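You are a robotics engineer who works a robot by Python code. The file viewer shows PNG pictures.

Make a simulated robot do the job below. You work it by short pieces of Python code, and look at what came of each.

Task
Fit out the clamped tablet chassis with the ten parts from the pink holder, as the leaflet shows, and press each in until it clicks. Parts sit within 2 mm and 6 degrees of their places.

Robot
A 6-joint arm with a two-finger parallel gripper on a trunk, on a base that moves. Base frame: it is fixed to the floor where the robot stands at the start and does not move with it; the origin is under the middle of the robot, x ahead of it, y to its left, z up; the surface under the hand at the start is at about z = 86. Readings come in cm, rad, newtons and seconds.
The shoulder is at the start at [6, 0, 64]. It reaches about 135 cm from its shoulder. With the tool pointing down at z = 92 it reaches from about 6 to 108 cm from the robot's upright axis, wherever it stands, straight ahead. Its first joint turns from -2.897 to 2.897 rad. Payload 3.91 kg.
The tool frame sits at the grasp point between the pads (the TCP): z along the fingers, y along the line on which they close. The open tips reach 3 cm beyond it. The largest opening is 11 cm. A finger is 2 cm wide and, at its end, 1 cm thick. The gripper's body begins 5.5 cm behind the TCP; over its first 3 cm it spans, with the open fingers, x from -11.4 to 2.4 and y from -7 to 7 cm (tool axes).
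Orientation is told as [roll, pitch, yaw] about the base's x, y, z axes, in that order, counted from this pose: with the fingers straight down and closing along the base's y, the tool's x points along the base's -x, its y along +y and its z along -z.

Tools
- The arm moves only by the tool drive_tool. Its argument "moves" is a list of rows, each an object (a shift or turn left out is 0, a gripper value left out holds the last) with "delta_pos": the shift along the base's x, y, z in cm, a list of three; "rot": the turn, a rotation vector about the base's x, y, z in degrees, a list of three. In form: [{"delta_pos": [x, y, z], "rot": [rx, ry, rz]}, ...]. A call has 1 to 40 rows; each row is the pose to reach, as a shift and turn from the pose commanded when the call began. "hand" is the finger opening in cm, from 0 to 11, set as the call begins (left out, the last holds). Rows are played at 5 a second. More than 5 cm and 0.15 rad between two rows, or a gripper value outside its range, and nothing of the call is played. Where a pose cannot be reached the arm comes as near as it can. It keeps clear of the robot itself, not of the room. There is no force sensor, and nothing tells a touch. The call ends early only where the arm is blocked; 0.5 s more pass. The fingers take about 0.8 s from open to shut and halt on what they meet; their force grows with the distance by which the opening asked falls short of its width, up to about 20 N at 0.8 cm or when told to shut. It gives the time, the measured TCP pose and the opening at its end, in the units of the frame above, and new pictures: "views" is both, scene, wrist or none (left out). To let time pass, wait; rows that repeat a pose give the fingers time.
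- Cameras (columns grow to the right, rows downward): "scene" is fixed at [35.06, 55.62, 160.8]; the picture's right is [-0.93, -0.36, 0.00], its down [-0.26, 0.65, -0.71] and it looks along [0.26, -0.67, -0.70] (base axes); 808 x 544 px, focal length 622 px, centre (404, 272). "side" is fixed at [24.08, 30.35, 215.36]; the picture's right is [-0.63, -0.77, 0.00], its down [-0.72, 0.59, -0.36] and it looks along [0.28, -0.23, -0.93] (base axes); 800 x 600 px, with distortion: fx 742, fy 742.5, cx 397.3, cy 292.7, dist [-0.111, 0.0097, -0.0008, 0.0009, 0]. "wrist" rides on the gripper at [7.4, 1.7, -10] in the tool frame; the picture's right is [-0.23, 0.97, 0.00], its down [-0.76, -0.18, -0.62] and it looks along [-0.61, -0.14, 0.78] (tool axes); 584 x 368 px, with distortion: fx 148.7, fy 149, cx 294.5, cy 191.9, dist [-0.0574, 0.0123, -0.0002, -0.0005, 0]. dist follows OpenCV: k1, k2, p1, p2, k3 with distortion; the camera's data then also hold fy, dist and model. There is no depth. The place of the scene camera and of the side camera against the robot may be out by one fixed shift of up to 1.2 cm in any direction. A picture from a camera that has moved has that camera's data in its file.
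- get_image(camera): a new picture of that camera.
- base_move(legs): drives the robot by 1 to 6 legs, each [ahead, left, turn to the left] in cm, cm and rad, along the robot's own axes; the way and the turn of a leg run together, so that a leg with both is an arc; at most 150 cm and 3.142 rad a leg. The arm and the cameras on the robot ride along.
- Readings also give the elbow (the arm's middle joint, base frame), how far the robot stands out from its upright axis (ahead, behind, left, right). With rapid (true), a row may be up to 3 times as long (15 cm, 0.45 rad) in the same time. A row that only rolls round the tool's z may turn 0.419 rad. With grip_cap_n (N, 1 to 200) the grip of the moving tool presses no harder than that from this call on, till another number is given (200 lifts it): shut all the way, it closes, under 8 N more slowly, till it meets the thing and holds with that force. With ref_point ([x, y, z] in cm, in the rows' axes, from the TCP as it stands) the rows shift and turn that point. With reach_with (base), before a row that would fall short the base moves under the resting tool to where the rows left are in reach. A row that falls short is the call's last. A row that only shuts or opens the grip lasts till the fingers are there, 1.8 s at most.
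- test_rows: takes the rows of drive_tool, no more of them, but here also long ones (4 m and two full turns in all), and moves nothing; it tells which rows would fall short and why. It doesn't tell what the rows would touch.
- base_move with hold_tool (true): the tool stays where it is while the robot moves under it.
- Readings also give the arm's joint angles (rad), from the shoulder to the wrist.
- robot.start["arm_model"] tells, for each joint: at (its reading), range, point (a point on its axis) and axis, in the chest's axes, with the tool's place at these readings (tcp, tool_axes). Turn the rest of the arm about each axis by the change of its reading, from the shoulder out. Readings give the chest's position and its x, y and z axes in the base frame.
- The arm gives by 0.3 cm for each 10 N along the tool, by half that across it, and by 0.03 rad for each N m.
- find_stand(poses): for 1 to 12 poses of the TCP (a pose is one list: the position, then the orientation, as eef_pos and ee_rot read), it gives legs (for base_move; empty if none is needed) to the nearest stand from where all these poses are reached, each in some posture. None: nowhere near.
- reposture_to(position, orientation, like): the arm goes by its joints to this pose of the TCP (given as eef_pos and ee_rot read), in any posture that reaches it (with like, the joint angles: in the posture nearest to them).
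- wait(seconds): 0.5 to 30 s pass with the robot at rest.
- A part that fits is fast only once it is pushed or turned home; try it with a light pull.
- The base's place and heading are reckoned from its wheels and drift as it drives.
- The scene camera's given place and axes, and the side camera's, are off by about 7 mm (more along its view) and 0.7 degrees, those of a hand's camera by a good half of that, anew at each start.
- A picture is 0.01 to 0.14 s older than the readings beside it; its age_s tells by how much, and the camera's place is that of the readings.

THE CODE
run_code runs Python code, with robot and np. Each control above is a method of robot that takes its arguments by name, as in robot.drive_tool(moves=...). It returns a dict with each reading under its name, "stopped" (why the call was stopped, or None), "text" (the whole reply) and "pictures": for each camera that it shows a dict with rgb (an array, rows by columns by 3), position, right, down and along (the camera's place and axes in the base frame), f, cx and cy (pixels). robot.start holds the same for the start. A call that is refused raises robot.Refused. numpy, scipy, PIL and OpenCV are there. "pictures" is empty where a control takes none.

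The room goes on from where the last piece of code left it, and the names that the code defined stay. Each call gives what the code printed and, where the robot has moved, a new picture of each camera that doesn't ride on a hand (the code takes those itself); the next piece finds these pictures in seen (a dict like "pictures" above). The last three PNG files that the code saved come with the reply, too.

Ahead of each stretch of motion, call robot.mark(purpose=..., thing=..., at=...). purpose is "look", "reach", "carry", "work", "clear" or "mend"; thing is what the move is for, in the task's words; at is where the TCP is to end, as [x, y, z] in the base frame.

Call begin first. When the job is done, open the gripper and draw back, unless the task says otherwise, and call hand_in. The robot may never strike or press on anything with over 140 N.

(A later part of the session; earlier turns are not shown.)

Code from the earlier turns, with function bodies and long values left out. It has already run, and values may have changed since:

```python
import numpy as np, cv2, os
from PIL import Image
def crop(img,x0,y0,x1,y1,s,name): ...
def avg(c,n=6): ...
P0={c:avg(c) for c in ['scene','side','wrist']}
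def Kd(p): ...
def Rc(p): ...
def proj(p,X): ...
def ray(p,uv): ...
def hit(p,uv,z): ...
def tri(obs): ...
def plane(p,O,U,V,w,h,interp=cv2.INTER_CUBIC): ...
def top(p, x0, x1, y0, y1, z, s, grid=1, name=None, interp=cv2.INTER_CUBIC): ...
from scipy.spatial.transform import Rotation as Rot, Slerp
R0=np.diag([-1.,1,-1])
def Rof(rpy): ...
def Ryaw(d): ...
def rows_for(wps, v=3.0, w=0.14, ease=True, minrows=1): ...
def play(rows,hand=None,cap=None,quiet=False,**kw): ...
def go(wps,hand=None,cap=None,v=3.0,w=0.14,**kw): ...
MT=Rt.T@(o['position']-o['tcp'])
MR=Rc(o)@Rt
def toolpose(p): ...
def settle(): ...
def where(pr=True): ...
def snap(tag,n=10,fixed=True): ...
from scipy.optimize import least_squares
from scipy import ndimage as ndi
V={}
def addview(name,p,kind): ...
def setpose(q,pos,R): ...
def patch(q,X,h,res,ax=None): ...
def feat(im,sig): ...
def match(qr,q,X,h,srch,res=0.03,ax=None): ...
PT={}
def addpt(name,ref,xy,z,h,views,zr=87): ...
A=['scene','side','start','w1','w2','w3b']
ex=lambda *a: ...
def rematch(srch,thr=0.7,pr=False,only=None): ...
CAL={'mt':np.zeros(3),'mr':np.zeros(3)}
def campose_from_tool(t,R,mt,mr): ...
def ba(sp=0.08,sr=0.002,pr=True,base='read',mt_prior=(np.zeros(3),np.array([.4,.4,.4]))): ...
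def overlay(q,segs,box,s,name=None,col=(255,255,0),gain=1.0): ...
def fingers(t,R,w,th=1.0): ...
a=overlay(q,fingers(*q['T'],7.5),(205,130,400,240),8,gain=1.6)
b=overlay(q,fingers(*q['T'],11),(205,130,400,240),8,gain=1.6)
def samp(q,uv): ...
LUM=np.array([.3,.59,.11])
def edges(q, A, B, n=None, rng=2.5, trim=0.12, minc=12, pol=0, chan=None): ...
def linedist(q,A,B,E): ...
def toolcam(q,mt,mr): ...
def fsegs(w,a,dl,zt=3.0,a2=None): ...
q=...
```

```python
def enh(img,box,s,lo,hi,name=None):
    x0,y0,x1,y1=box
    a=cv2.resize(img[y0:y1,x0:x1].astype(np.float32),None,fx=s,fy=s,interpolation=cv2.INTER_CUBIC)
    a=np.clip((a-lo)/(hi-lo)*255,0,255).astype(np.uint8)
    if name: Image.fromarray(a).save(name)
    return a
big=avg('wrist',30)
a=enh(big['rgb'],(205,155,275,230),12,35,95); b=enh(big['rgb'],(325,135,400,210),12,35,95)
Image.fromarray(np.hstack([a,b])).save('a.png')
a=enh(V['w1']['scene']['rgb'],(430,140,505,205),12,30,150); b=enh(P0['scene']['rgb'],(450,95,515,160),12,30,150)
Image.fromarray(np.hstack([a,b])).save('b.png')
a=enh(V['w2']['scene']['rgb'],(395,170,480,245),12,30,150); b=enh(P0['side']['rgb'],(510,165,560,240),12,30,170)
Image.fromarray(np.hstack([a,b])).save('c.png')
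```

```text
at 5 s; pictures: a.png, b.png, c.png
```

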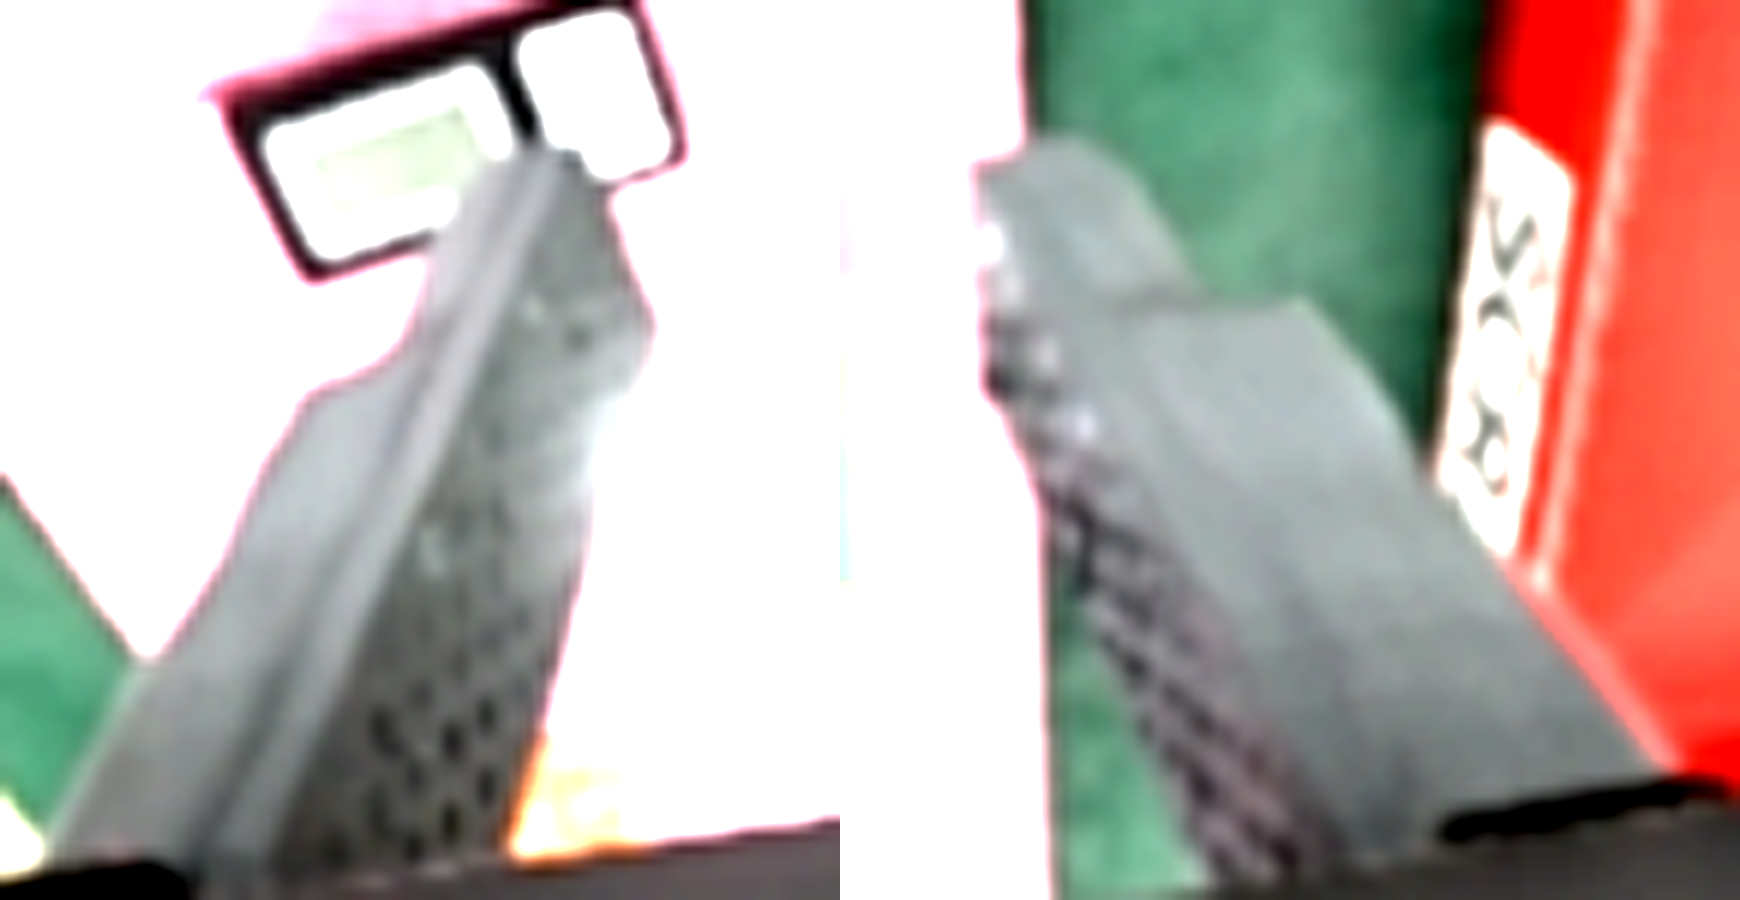

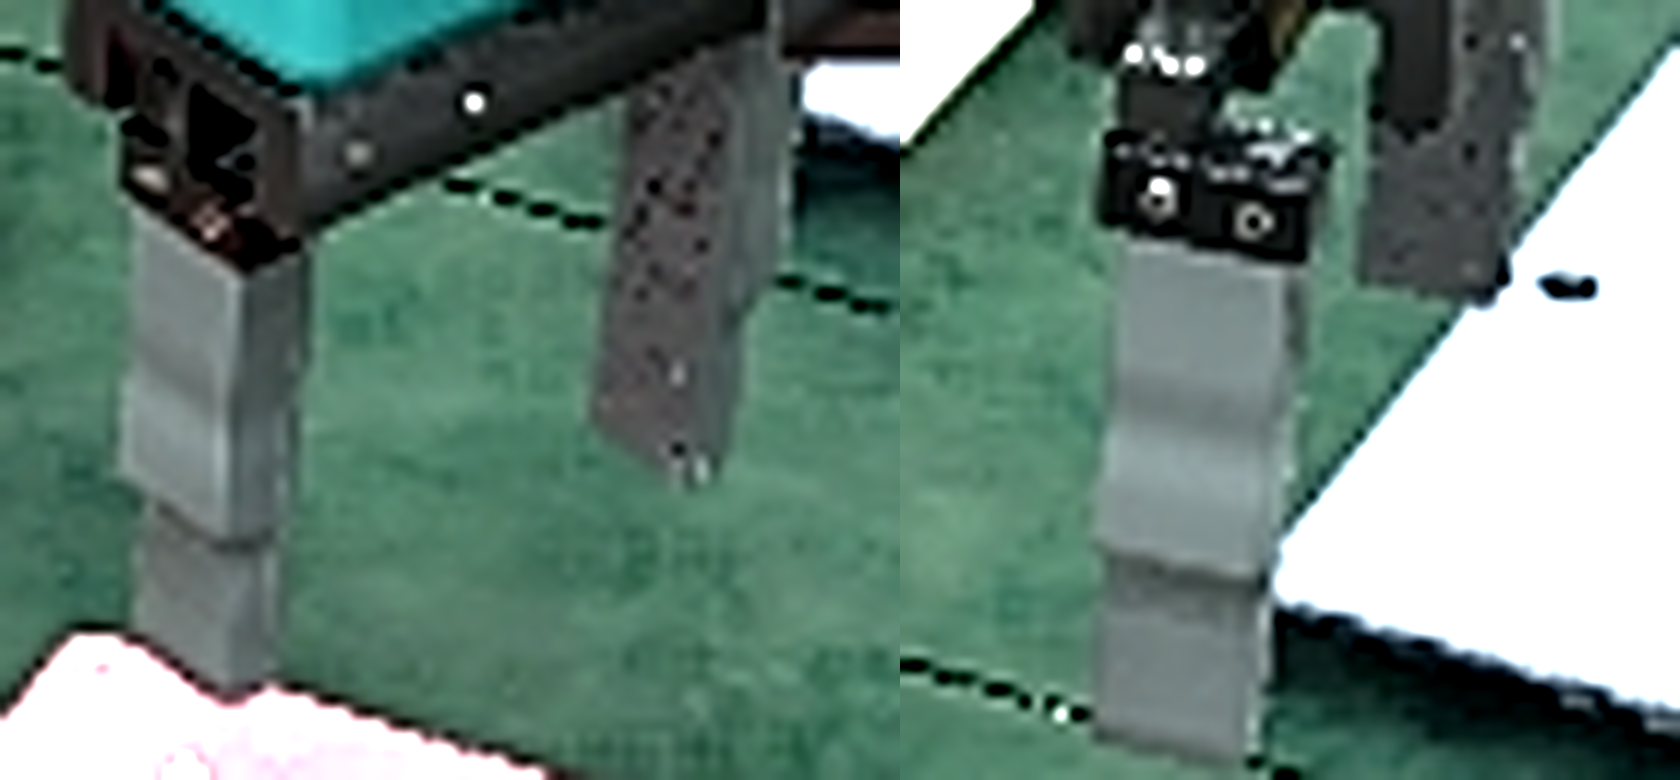

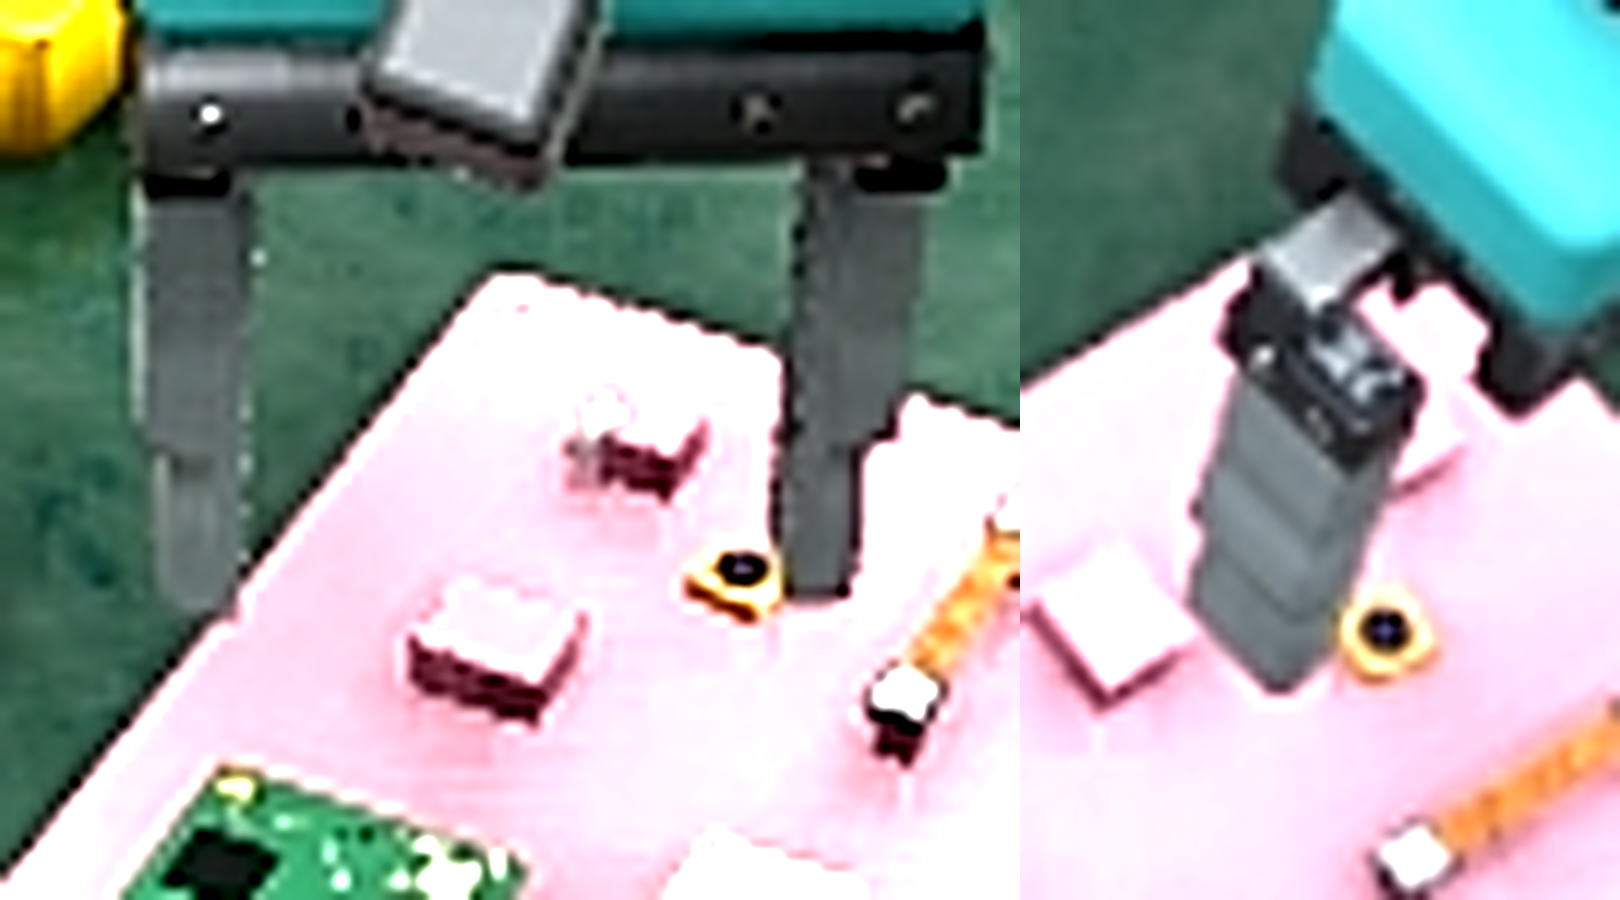

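```python
FE=[]
def finger_edges(v,ks,mt,mr,a,dl,rng=3.0):
    q=V[v]; c=toolcam(q,mt,mr); out=[]
    for k,(A_,B_) in enumerate(fsegs(q['w'],a,dl)):
        if k in ks:
            E=edges(c,A_,B_,rng=rng)
            if len(E)>=2:
                m=np.median(E[:,6]); E=E[abs(E[:,6]-m)<.5]
                if len(E)>=2: out.append((v,k,E))
    return out
use={'start':[0,1,2,4],'w1':[0,1,3,5],'w2':[0,1,2,3,4,5],'w3b':[0,1,2,3,4]}
def ffit(FE,x0,pri):
    def f(x):
        r=[(x[:6]-pri[0])/pri[1],[(x[6]-1)/.1,(x[7]-.1)/.2]]
        for v,k,E in FE:
            c=toolcam(V[v],x[:3],x[3:6]); A_,B_=fsegs(V[v]['w'],x[6],x[7])[k]
            r.append(linedist(c,A_,B_,E)/.15/np.sqrt(len(E))*1.0)
        return np.concatenate(r)
    s=least_squares(f,x0); print(s.x.round(4),np.sqrt(np.diag(np.linalg.inv(s.jac.T@s.jac))).round(4),s.cost)
    for v,k,E in FE:
        c=toolcam(V[v],s.x[:3],s.x[3:6]); A_,B_=fsegs(V[v]['w'],s.x[6],s.x[7])[k]; d=linedist(c,A_,B_,E); print('  ',v,k,len(E),d[0].round(2),d.mean().round(2),d[-1].round(2))
    return s.x
x=np.r_[CAL['mt'],CAL['mr'],.9,.15]
pri=(np.r_[CAL['mt'][:2],0,CAL['mr']],np.r_[.2,.2,.4,.004,.004,.005])
for it in range(2):
    FE=sum([finger_edges(v,ks,x[:3],x[3:6],x[6],x[7],3.0 if it==0 else 1.5) for v,ks in use.items()],[])
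    x=ffit(FE,x,pri)
FX=x
c=toolcam(V['w2'],x[:3],x[3:6])
overlay(c,[list(s) for s in fsegs(7.5,x[6],x[7])],(205,130,400,240),8,'a.png',gain=1.6);
```

```text
[-7.443e-01 -1.515e-01  5.309e-01  1.000e-04  1.400e-03 -5.400e-03
  9.696e-01  8.560e-02] [0.0497 0.037  0.0745 0.0035 0.0025 0.0011 0.0095 0.0224] 18.861267490625384
   start 0 7 0.15 -0.19 -0.12
   start 1 25 0.14 0.16 -0.01
   start 2 3 0.09 -0.11 -0.23
   start 4 17 0.12 0.06 0.09
   w1 0 10 -0.03 -0.06 -0.13
   w1 1 14 0.3 -0.13 0.01
   w1 3 10 -0.06 -0.04 0.05
   w1 5 3 -0.36 -0.09 0.16
   w2 0 10 -0.23 -0.02 0.15
   w2 1 8 0.16 0.31 0.24
   w2 2 4 0.12 -0.1 -0.09
   w2 3 8 -0.09 -0.04 -0.08
   w2 4 24 0.39 0.06 -0.44
   w2 5 3 -0.44 -0.12 0.17
   w3b 0 10 -0.17 0.05 0.03
   w3b 1 8 -0.13 -0.11 -0.02
   w3b 2 2 0.16 0.02 -0.12
   w3b 3 9 -0.07 -0.09 0.05
   w3b 4 25 0.18 0.06 -0.11
[-7.366e-01 -1.804e-01  5.161e-01 -1.000e-04 -7.000e-04 -3.900e-03
  9.757e-01  8.850e-02] [0.0508 0.0376 0.0747 0.0035 0.0025 0.0011 0.0094 0.0226] 16.502551676860943
   start 0 8 0.07 -0.18 0.14
   start 1 24 0.14 0.14 -0.1
   start 2 4 0.17 -0.16 -0.34
   start 4 20 0.09 0.04 -0.05
   w1 0 12 0.01 -0.04 -0.0
   w1 1 16 0.29 -0.17 -0.46
   w1 3 11 -0.03 -0.02 -0.13
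   w1 5 3 -0.23 -0.05 0.06
   w2 0 10 -0.19 -0.01 -0.0
   w2 1 8 0.57 0.3 0.03
   w2 2 4 0.23 -0.07 -0.31
   w2 3 8 -0.05 -0.01 -0.12
   w2 4 23 0.11 0.05 -0.4
   w2 5 3 -0.24 -0.06 0.06
   w3b 0 12 -0.08 0.07 0.05
   w3b 1 7 -0.06 -0.08 0.13
   w3b 2 2 0.23 0.13 0.03
   w3b 3 11 -0.04 -0.09 0.04
   w3b 4 27 0.1 0.06 0.07
at 5 s; pictures: a.png
```

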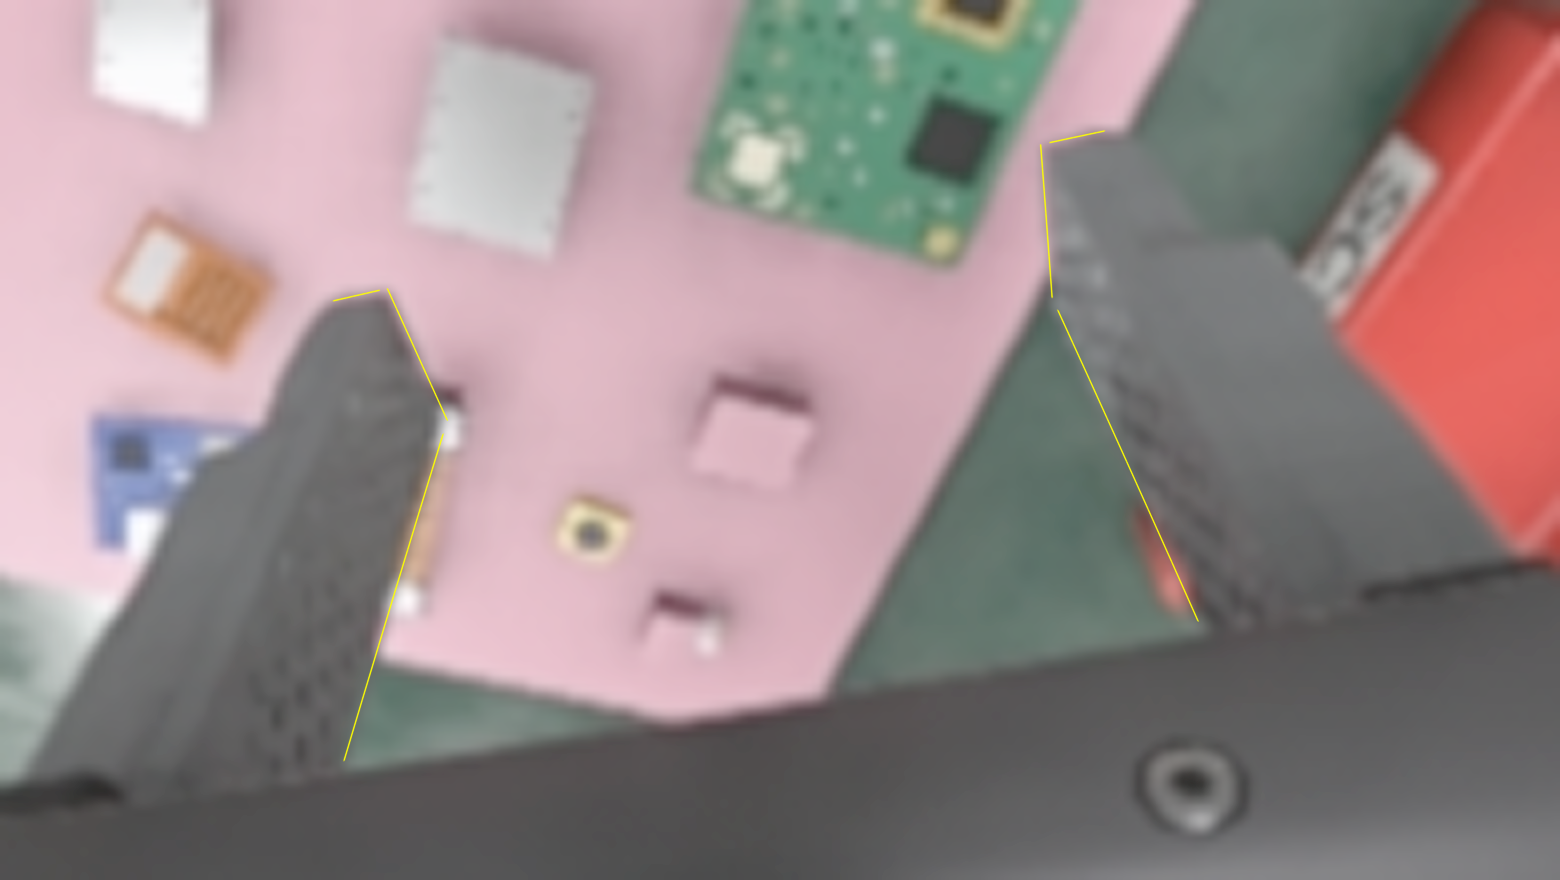

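```python
q=V['w3b']
# profile over the red speaker's edge and over the white connector's edge
for A_,B_ in [((54.0,-13.6,87.5),(51,-13.3,87.5)),]:
    pass
im=big['rgb'].astype(float)
print(im[108:124,195].round(0).T)
print(im[96,292:318].round(0).T)
print(im[165,328:342].round(0).T)
CAL['fa'],CAL['fd']=FX[6],FX[7]
def ba(sp=0.08,sr=0.002,sc_=0.1,pr=True,fixmount=False):
    wv=[v for v in V if V[v]['kind']=='wrist' and any(v in d['obs'] for d in PT.values())]; fv=[v for v in ('scene','side')]
    pn=[n for n in PT if len(PT[n]['obs'])>=2]
    x0=np.r_[CAL['mt'],CAL['mr'],CAL['fa'],CAL['fd'],np.concatenate([V[v].get('d',np.zeros(6)) for v in wv+fv]),np.concatenate([PT[n]['X'] for n in pn])]
    ob={v:([i for i,n in enumerate(pn) if v in PT[n]['obs']],np.array([PT[n]['obs'][v] for n in pn if v in PT[n]['obs']])) for v in wv+fv}
    def apply(x):
        mt,mr=x[:3],x[3:6]; k=8
        for v in wv:
            q=V[v]; d=x[k:k+6]; k+=6; q['d']=d.copy()
            q['T']=(q['tcp']+d[:3],Rot.from_rotvec(d[3:]).as_matrix()@q['R'])
            setpose(q,*campose_from_tool(*q['T'],mt,mr))
        for v in fv:
            q=V[v]; d=x[k:k+6]; k+=6; q['d']=d.copy()
            setpose(q,q['pos0']+d[:3],Rot.from_rotvec(d[3:]).as_matrix()@q['R0'])
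        return x[k:].reshape(-1,3)
    def f(x):
        X=apply(x); r=[x[:3]/.5,x[3:6]/.008,[(x[6]-1)/.05,(x[7]-.05)/.1]]; k=8
        for v in wv:
            r+=[x[k:k+3]/sp,x[k+3:k+6]/sr]; k+=6
            if not V[v].get('contact'): r.append((V[v]['T'][0]-V[v]['cmd'][0])/sc_)
        for v in fv: r+=[x[k:k+3]/1.0,x[k+3:k+6]/.013]; k+=6
        for v in wv+fv:
            e=(proj(V[v],X[ob[v][0]])-ob[v][1]).ravel()/0.12
            r.append(np.sign(e)*np.sqrt(2*(np.sqrt(1+e*e)-1)))
        c=toolcam(V['start'],x[:3],x[3:6])
        for v,k,E in FE:
            A_,B_=fsegs(V[v]['w'],x[6],x[7])[k]; r.append(linedist(c,A_,B_,E)/.2/np.sqrt(len(E)))
        return np.concatenate(r)
    s=least_squares(f,x0,x_scale='jac',max_nfev=25); X=apply(s.x)
    CAL['mt'],CAL['mr'],CAL['fa'],CAL['fd']=s.x[:3],s.x[3:6],s.x[6],s.x[7]
    for n,x in zip(pn,X): PT[n]['X']=x
    if pr:
        cov=np.sqrt(np.diag(np.linalg.inv(s.jac.T@s.jac)))
        print('cost',round(s.cost,1),'mount',s.x[:3].round(3),cov[:3].round(3),s.x[3:6].round(4),cov[3:6].round(4),s.x[6:8].round(3))
        for i,v in enumerate(wv+fv):
            e=proj(V[v],X[ob[v][0]])-ob[v][1]
            extra=f"vs cmd {(V[v]['T'][0]-V[v]['cmd'][0]).round(3)} {Rot.from_matrix(V[v]['T'][1]@V[v]['cmd'][1].T).as_rotvec().round(4)}" if v in wv else ''
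            print(v,V[v]['d'][:3].round(3),V[v]['d'][3:].round(4),'n',len(e),'med',np.median(np.linalg.norm(e,axis=1)).round(2),extra)
ba(pr=False); rematch(.3,.8); ba()
for n,d in PT.items(): print(n,d['X'].round(2),end='; ')
```

```text
[[171. 166. 162. 158. 155. 151. 136.  88.  49.  39.  38.  36.  52.  91.
  125. 140.]
 [121. 116. 114. 111. 109. 108. 101.  66.  39.  37.  37.  36.  53.  92.
  126. 142.]
 [137. 132. 129. 125. 123. 121. 112.  73.  42.  38.  38.  37.  53.  93.
  127. 143.]]
[[100.  99.  89.  81.  85.  93. 111. 163. 218. 239. 242. 244. 244. 243.
  242. 242. 241. 240. 238. 229. 182. 107.  79.  87. 110. 140.]
 [150. 145. 129. 116. 118. 127. 141. 183. 228. 242. 243. 244. 245. 244.
  244. 243. 243. 241. 241. 236. 200. 139. 117. 117. 116. 119.]
 [125. 122. 110. 100. 102. 111. 127. 175. 226. 243. 245. 247. 247. 247.
  246. 245. 245. 243. 242. 235. 192. 123.  97.  99. 108. 122.]]
[[145. 152. 157. 161. 165. 168. 172. 162. 114.  72.  63.  63.  68.  76.]
 [106. 112. 116. 118. 121. 124. 128. 126.  91.  62.  61.  64.  69.  76.]
 [117. 123. 127. 130. 133. 136. 140. 136.  97.  65.  62.  64.  69.  77.]]
cost 57.0 mount [-0.714 -0.142  0.519] [0.052 0.034 0.076] [ 0.002   0.0015 -0.0039] [0.0025 0.0022 0.0013] [0.974 0.093]
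start [ 0.056 -0.038  0.003] [-0.     -0.0017 -0.0008] n 20 med 0.11 vs cmd [ 0.056 -0.038  0.003] [-0.001   0.0003 -0.0008]
w1 [ 0.028 -0.061 -0.064] [-0.0021  0.0008  0.0002] n 12 med 0.07 vs cmd [-0.085  0.046  0.011] [ 0.0023 -0.0001 -0.0005]
w2 [0.057 0.059 0.089] [ 0.002   0.0003 -0.0002] n 11 med 0.06 vs cmd [-0.173 -0.088 -0.004] [ 0.0033 -0.0016 -0.0006]
w3b [0.014 0.04  0.03 ] [-0.0003 -0.0007  0.0004] n 9 med 0.05 vs cmd [-0.051  0.079 -0.096] [-0.0011  0.0014 -0.0002]
scene [ 0.565  0.431 -0.629] [-0.0094 -0.0114  0.0093] n 20 med 0.08 
side [ 0.527 -0.333  0.174] [-0.0023  0.0024  0.0023] n 21 med 0.06 
dotA [ 60.75 -12.79  87.35]; chipB [ 62.6  -15.93  87.52]; chipS [ 63.07 -20.03  87.52]; connW [ 64.35 -13.52  87.5 ]; connC [ 60.42 -19.36  87.49]; sock [ 60.21 -23.75  87.48]; dotB [ 63.9  -24.56  87.36]; chipK [ 63.52 -22.73  87.38]; scr1 [ 67.27 -11.24  86.38]; scr2 [ 64.44 -39.11  86.35]; red [ 55.07 -12.89  87.59]; cam [ 58.68 -33.18  86.77]; flexA [ 55.24 -30.46  87.38]; hc1 [47.92 -8.98 86.38]; hc2 [ 44.94 -37.54  86.18]; pk_cam [64.91  1.25 87.35]; pk_blue [60.66 -0.37 87.43]; pk_spR [5.381e+01 4.000e-02 8.739e+01]; pk_mb1 [66.6   4.25 87.41]; pk_mb2 [61.43  4.54 87.42]; pk_mb3 [67.13 15.95 87.46]; pk_mb4 [62.35 16.32 87.45]; pk_coin [63.11 19.04 87.44];
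at 5 s; pictures: none, as the robot has not moved
```

```python
def Rpart(b): return Rot.from_euler('xyz',[b['roll'],b['pitch'],b['yaw']],degrees=True).as_matrix()
def mkbox(x,y,z,yaw,a,b,t,roll=0,pitch=0,**k): return dict(x=x,y=y,z=z,yaw=yaw,a=a,b=b,t=t,roll=roll,pitch=pitch,**k)   # z = top face; a along part x, b along part y
SG=[(1,1),(-1,1),(-1,-1),(1,-1)]
def corners(b,dz=0):
    return np.array([b['x'],b['y'],b['z']])+np.array([[sx*b['a']/2,sy*b['b']/2,dz] for sx,sy in SG])@Rpart(b).T
def sil(b,q,k):
    T=corners(b); R=Rpart(b); n=R@np.array([[0,1,0],[-1,0,0],[0,-1,0],[1,0,0]][k])
    C=corners(b,-b['t']) if n@(q['position']-T[k])>0 else T
    return C[k],C[(k+1)%4]
def boxsegs(b,bottom=True):
    T=corners(b);B=corners(b,-b['t']); s=[np.r_[T,T[:1]]]
    if bottom and b['t']>0: s+=[(np.r_[B,B[:1]],(0,255,255))]
    return s
def fitbox(b,views,free,rngs=(3,1.5,1.2),skip=(),pri=None,pr=True,trim=.12,mask=None,**ek):
    b=dict(b); b0=dict(b); pri=pri or {}
    for rg in rngs:
        D=[]
        for v in views:
            q=V[v] if isinstance(v,str) else v; nm=v if isinstance(v,str) else q['tag']
            for k in range(4):
                if (nm,k) in skip: continue
                A_,B_=sil(b,q,k); E=edges(q,A_,B_,rng=rg,trim=trim,**ek)
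                if q['kind']=='wrist' and len(E): E=E[~handmask(q,E[:,1:3])]
                if len(E)>=2: D.append((nm,q,k,E))
        def f(x):
            c=dict(b); c.update(zip(free,x)); r=[]
            for nm,q,k,E in D:
                e=linedist(q,*sil(c,q,k),E)/.2; e=np.sign(e)*np.sqrt(np.log1p(e*e))
                r.append(e/max(1,len(E)/4)**.5*(1 if q['kind']=='wrist' else .7))
            r.append([(c[n]-b0[n])/pri.get(n,10 if n in('yaw','roll','pitch') else 1) for n in free])
            return np.concatenate(r)
        def f0(x):
            c=dict(b); c.update(zip(free,x))
            return np.concatenate([linedist(q,*sil(c,q,k),E)/.2/max(1,len(E)/4)**.5 for nm,q,k,E in D]+[[(c[n]-b0[n])/pri.get(n,10 if n in('yaw','roll','pitch') else 1) for n in free]])
        s=least_squares(f0,[b[n] for n in free],loss='soft_l1'); s=least_squares(f,s.x); b.update(zip(free,s.x))
    if pr:
        sd_=np.sqrt(np.diag(np.linalg.pinv(s.jac.T@s.jac)))
        print(' '.join(f'{n}={b[n]:.3f}±{e:.3f}' for n,e in zip(free,sd_)))
        print('   ',' '.join(f'{nm}{k}:{len(E)}/{np.median(linedist(q,*sil(b,q,k),E)):.2f}' for nm,q,k,E in D))
    return b
def handmask(q,uv):
    if 'hm' not in q:
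        c=toolcam(q,CAL['mt'],CAL['mr']); m=np.zeros(q['rgb'].shape[:2],np.uint8); w=q['w']
        for sg in(1,-1):
            for (z0,z1,th) in[(3,.3,1.0),(.5,-5.5,1.55)]:
                P_=np.array([[x,sg*(w/2+CAL['fd']+y),z] for x in(-1,1) for y in(0,th) for z in np.linspace(z0,z1,4)])
                cv2.fillConvexPoly(m,cv2.convexHull(np.round(proj(c,P_)).astype(np.int32)),1)
        cv2.fillPoly(m,[np.array([[60,368],[143,278],[171,237],[428,196],[478,240],[584,340],[584,368]])],1)
        q['hm']=cv2.dilate(m,np.ones((3,3),np.uint8))>0
    uv=np.round(uv).astype(int); return q['hm'][np.clip(uv[:,1],0,367),np.clip(uv[:,0],0,583)]
def show(segs,views,X,half,name,px=520,gain=1.0):
    ims=[]
    for v in views:
        q=V[v] if isinstance(v,str) else v
        c=proj(q,X); r=int(np.ceil(max(np.abs(proj(q,np.array(X)+half*d)-c).max() for d in np.r_[np.eye(3)[:2],-np.eye(3)[:2]])))
        H,W=q['rgb'].shape[:2]; r=min(r,H//2-1); cx=int(np.clip(c[0],r,W-r)); cy=int(np.clip(c[1],r,H-r))
        s=max(1,int(round(px/(2*r))))
        a=overlay(q,segs,(cx-r,cy-r,cx+r,cy+r),s,gain=gain); a=cv2.resize(a,(px,px),interpolation=cv2.INTER_AREA if a.shape[0]>px else cv2.INTER_CUBIC)
        cv2.putText(a,v if isinstance(v,str) else q.get('tag',''),(5,18),0,.6,(0,0,255),2); ims.append(a)
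    nc=min(len(ims),max(1,1700//px))
    while len(ims)%nc: ims.append(np.zeros_like(ims[0]))
    Image.fromarray(np.vstack([np.hstack(ims[i:i+nc]) for i in range(0,len(ims),nc)])).save(name)
PB={}
PB['board']=fitbox(mkbox(62.35,-18.7,87.35,-5,5.2,12.5,.16),A,['x','y','z','yaw','a','b','t','roll','pitch'],chan=(1,-1,0))
show(boxsegs(PB['board']),['w3b','w2','scene'],[62.3,-18.7,87.3],7.5,'a.png',px=560)
PK={}
for n,b in dict(board=mkbox(64.35,10.3,87.42,-5,5.3,12.5,0),blue=mkbox(60.6,-.3,87.42,-5,3.6,3.1,0),spR=mkbox(53.8,.1,87.42,-5,4.7,2.3,0),spL=mkbox(56.5,20,87.42,-5,5.8,2.3,0),cam=mkbox(64.9,1.25,87.42,-5,1.5,1.5,0),coin=mkbox(63.1,19.05,87.42,-5,1.3,1.3,0),sim=mkbox(66.6,18.6,87.42,-5,2.2,2.8,0)).items():
    print(n); PK[n]=fitbox(b,['scene','side'],['x','y','z','yaw','a','b'],pol=-1,pri={'z':.05},trim=.25,rngs=(3,2,1.5))
show(sum([boxsegs(b) for b in PK.values()],[]),['scene','side'],[60,10,87.4],15,'b.png',px=840)
```

```text
x=62.331±0.007 y=-18.694±0.008 z=87.337±0.022 yaw=-5.501±0.110 a=5.205±0.017 b=12.418±0.017 t=0.053±0.052 roll=-0.140±0.190 pitch=0.830±0.525
    scene0:18/-0.02 scene1:34/0.05 scene2:17/-0.11 scene3:33/0.03 side0:16/0.01 side1:39/0.04 side2:16/0.05 side3:39/0.05 start0:5/0.01 start1:35/-0.06 start2:13/-0.07 start3:30/0.02 w10:22/-0.06 w11:40/0.03 w12:17/-0.00 w13:32/-0.08 w20:32/0.04 w21:40/0.00 w22:22/-0.09 w23:40/-0.06 w3b0:35/-0.05 w3b1:40/-0.06 w3b2:23/0.08 w3b3:40/0.06
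board
x=64.404±0.026 y=10.170±0.037 z=87.436±0.049 yaw=-6.111±0.496 a=5.875±0.036 b=12.717±0.040
    scene0:15/0.00 scene1:33/-0.10 scene2:15/-0.02 scene3:33/0.14 side1:6/0.36 side3:7/-0.28
blue
x=60.551±0.025 y=-0.071±0.037 z=87.422±0.045 yaw=-5.117±1.473 a=3.784±0.040 b=2.918±0.044
    scene0:8/-0.03 scene1:6/-0.06 scene2:8/-0.02 scene3:6/-0.09 side0:2/0.04 side1:2/0.33 side3:2/0.22
spR
x=53.921±0.021 y=0.190±0.033 z=87.392±0.043 yaw=-6.395±1.205 a=4.887±0.037 b=2.797±0.040
    scene0:13/-0.01 scene1:6/-0.22 scene2:13/-0.13 scene3:6/-0.11 side1:5/0.36 side2:7/0.14 side3:4/0.11
spL
x=56.535±0.023 y=20.229±0.023 z=87.436±0.044 yaw=-5.696±0.759 a=6.155±0.040 b=2.597±0.028
    scene0:19/-0.06 scene1:7/0.65 scene2:18/0.01 scene3:7/-0.03 side0:9/0.10 side1:4/-0.09 side3:2/0.27
cam
x=64.886±0.024 y=1.340±0.028 z=87.415±0.041 yaw=-5.387±1.966 a=1.792±0.036 b=1.819±0.036
    scene0:4/-0.04 scene1:4/-0.07 scene2:4/-0.07 scene3:4/-0.05 side0:3/0.02 side1:2/0.30 side2:2/0.11 side3:2/0.24
coin
x=63.114±0.023 y=19.198±0.026 z=87.407±0.046 yaw=-6.452±1.981 a=1.609±0.030 b=1.644±0.031
    scene0:4/0.01 scene1:5/-0.04 scene2:4/-0.06 scene3:4/-0.06 side0:2/-0.06 side1:3/0.26 side2:2/0.32 side3:3/0.25
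sim
x=66.706±0.025 y=18.827±0.025 z=87.405±0.045 yaw=-5.619±1.337 a=2.411±0.033 b=3.055±0.033
    scene0:6/0.02 scene1:9/-0.11 scene2:6/-0.08 scene3:8/-0.05 side0:3/-0.06 side1:3/0.46 side2:2/0.37 side3:3/0.55
at 5 s; pictures: a.png, b.png
```

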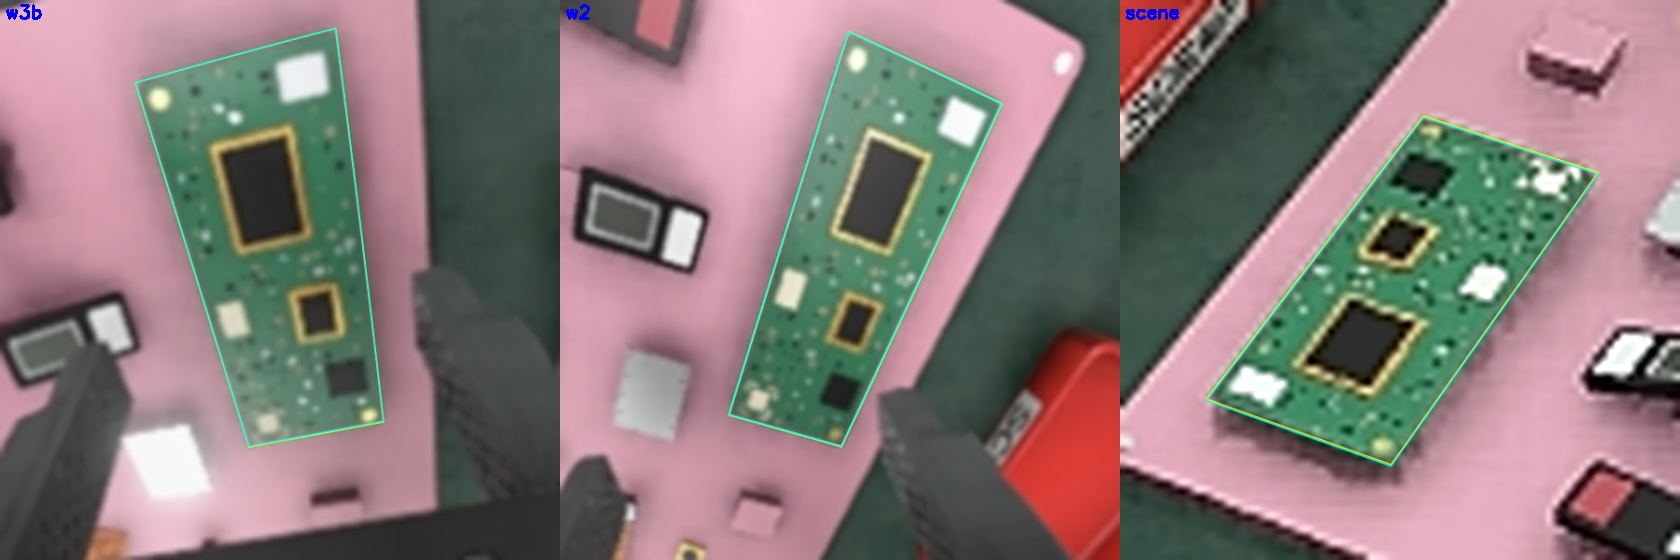

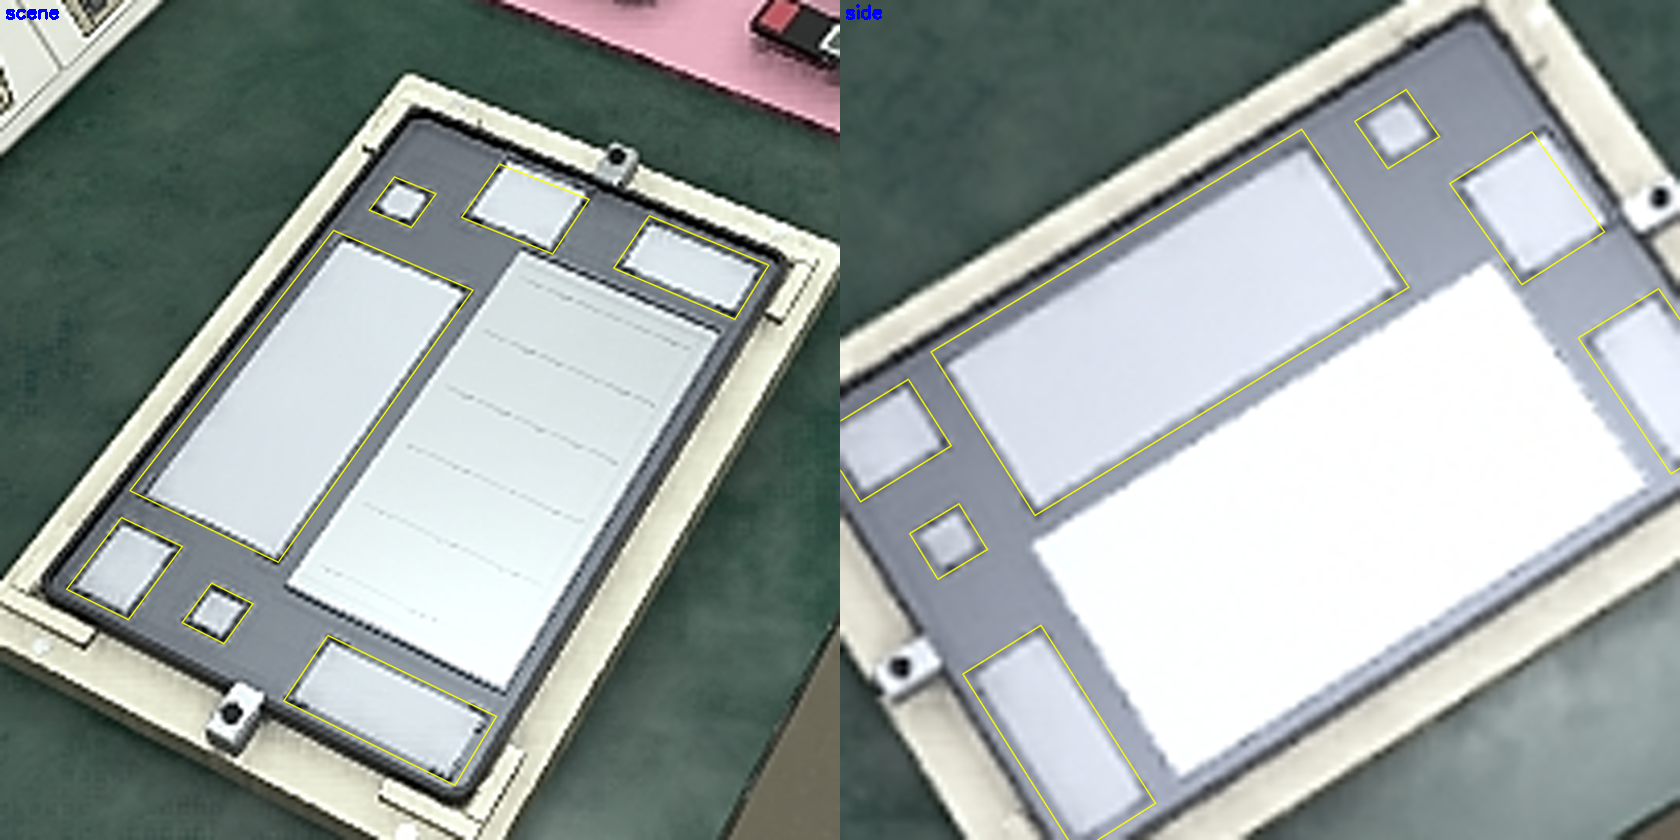

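```python
for n,b in dict(board=mkbox(64.35,10.3,87.42,-5.5,5.3,12.5,0),blue=mkbox(60.6,-.3,87.42,-5.5,3.5,3.0,0),spR=mkbox(53.8,.1,87.42,-5.5,4.5,2.3,0),spL=mkbox(56.5,20.2,87.42,-5.5,5.8,2.3,0),cam=mkbox(64.9,1.25,87.42,-5.5,1.4,1.4,0),coin=mkbox(63.1,19.1,87.42,-5.5,1.2,1.2,0),sim=mkbox(66.7,18.7,87.42,-5.5,2.1,2.7,0),bay=mkbox(57.5,10,87.45,-5.5,8.2,15.8,0)).items():
    print(n); PK[n]=fitbox(b,['scene','side','start'],['x','y','z','yaw','a','b'],pol=1,pri={'z':.1},trim=.25,rngs=(2,1.5,1.2))
def rect(q,c,yaw,hx,hy,z,s,name=None,grid=1,segs=()):
    R=Ryaw(yaw); ex,ey=R[:,0],R[:,1]; c=np.array([c[0],c[1],z],float)
    im=plane(q,c+hx*ex+hy*ey,-ey/s,-ex/s,int(2*hy*s),int(2*hx*s)); im=np.ascontiguousarray(im)
    if grid:
        for x in np.arange(-np.floor(hx/grid)*grid,hx,grid):
            cv2.putText(im,f'{x:g}',(2,int((hx-x)*s)+4),0,.4,(255,255,0),1)
            for y in np.arange(-np.floor(hy/grid)*grid,hy,grid): cv2.circle(im,(int(round((hy-y)*s)),int(round((hx-x)*s))),1,(255,0,0),-1)
        for y in np.arange(-np.floor(hy/grid)*grid,hy,grid): cv2.putText(im,f'{y:g}',(int((hy-y)*s)-6,12),0,.4,(255,255,0),1)
    for sg in segs:
        col=(255,255,0)
        if isinstance(sg,tuple): sg,col=sg
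        P_=np.array(sg,float); P_=hit(q,proj(q,P_),z)-c
        cv2.polylines(im,[np.round(np.c_[(hy-P_@ey)*s,(hx-P_@ex)*s]*16).astype(np.int32)],False,col,1,cv2.LINE_AA,4)
    if name: Image.fromarray(im).save(name)
    return im
b=PK['board']
Image.fromarray(np.vstack([rect(V[v],(b['x'],b['y']),b['yaw'],5.5,14,b['z'],55) for v in('scene','side')])).save('a.png')
Image.fromarray(np.vstack([rect(V[v],(b['x'],b['y']),b['yaw'],5.5,14,b['z'],55) for v in('start','w1')])).save('b.png')
```

```text
board
x=64.234±0.014 y=10.213±0.013 z=87.446±0.019 yaw=-5.926±0.338 a=5.128±0.023 b=12.331±0.026
    scene0:14/-0.12 scene1:32/-0.07 scene2:13/-0.20 scene3:32/-0.04 side0:11/-0.03 side1:28/-0.03 side2:11/-0.08 side3:27/-0.09 start0:12/0.10 start1:25/0.10 start2:10/0.17 start3:22/0.12
blue
x=60.540±0.014 y=-0.358±0.015 z=87.397±0.023 yaw=-5.982±0.965 a=3.331±0.022 b=2.962±0.030
    scene0:8/-0.12 scene1:6/-0.00 scene2:8/-0.15 scene3:6/-0.01 side0:7/-0.15 side1:6/-0.07 side2:5/-0.16 side3:6/-0.11 start0:7/0.18 start1:5/0.03 start2:7/0.24 start3:5/0.14
spR
x=53.954±0.010 y=0.135±0.013 z=87.305±0.019 yaw=-6.259±0.841 a=4.417±0.019 b=2.271±0.027
    scene0:12/-0.10 scene1:5/-0.01 scene2:11/-0.19 scene3:5/-0.03 side0:9/-0.13 side1:5/0.05 side2:9/-0.13 side3:5/-0.08 start0:12/0.11 start1:5/-0.05 start2:12/0.18 start3:4/0.06
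spL
x=56.639±0.010 y=20.162±0.011 z=87.330±0.013 yaw=-6.050±0.654 a=5.637±0.019 b=2.248±0.022
    scene0:17/-0.03 scene1:7/-0.12 scene2:17/-0.14 scene3:6/-0.04 side0:12/-0.19 side1:5/0.01 side2:12/-0.09 side3:5/-0.17 start0:30/0.11 start1:4/0.06 start2:26/0.14 start3:6/0.16
cam
x=64.920±0.016 y=1.300±0.014 z=87.351±0.021 yaw=-5.512±1.982 a=1.339±0.026 b=1.326±0.027
    scene0:3/-0.01 scene1:3/0.01 scene2:3/-0.05 scene3:3/-0.03 side0:3/0.01 side1:3/0.02 side2:3/0.00 side3:3/-0.09 start0:3/0.02 start1:3/0.03 start2:3/0.09 start3:3/0.09
coin
x=63.139±0.016 y=19.174±0.015 z=87.385±0.022 yaw=-5.360±2.221 a=1.233±0.026 b=1.177±0.029
    scene0:3/0.21 scene1:3/-0.02 scene2:3/0.08 scene3:3/-0.10 side0:3/0.01 side1:3/-0.06 side2:3/0.08 side3:3/-0.13 start0:3/-0.23 start1:3/0.05 start2:3/-0.20 start3:3/0.34
sim
x=66.725±0.013 y=18.798±0.011 z=87.368±0.017 yaw=-5.720±1.108 a=2.028±0.023 b=2.615±0.023
    scene0:5/0.12 scene1:7/-0.12 scene2:5/-0.01 scene3:7/-0.01 side0:4/-0.05 side1:6/-0.02 side2:4/-0.02 side3:6/-0.13 start0:4/-0.01 start1:5/0.09 start2:4/-0.12 start3:5/0.12
bay
x=57.369±0.445 y=9.963±0.049 z=87.348±0.016 yaw=-6.053±0.417 a=8.143±0.894 b=15.682±0.025
    scene0:24/0.08 scene2:22/0.08 scene3:40/0.09 side0:18/0.12 side2:18/0.38 side3:6/-0.39 start0:31/-0.13 start2:21/-0.14
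at 5 s; pictures: a.png, b.png
```

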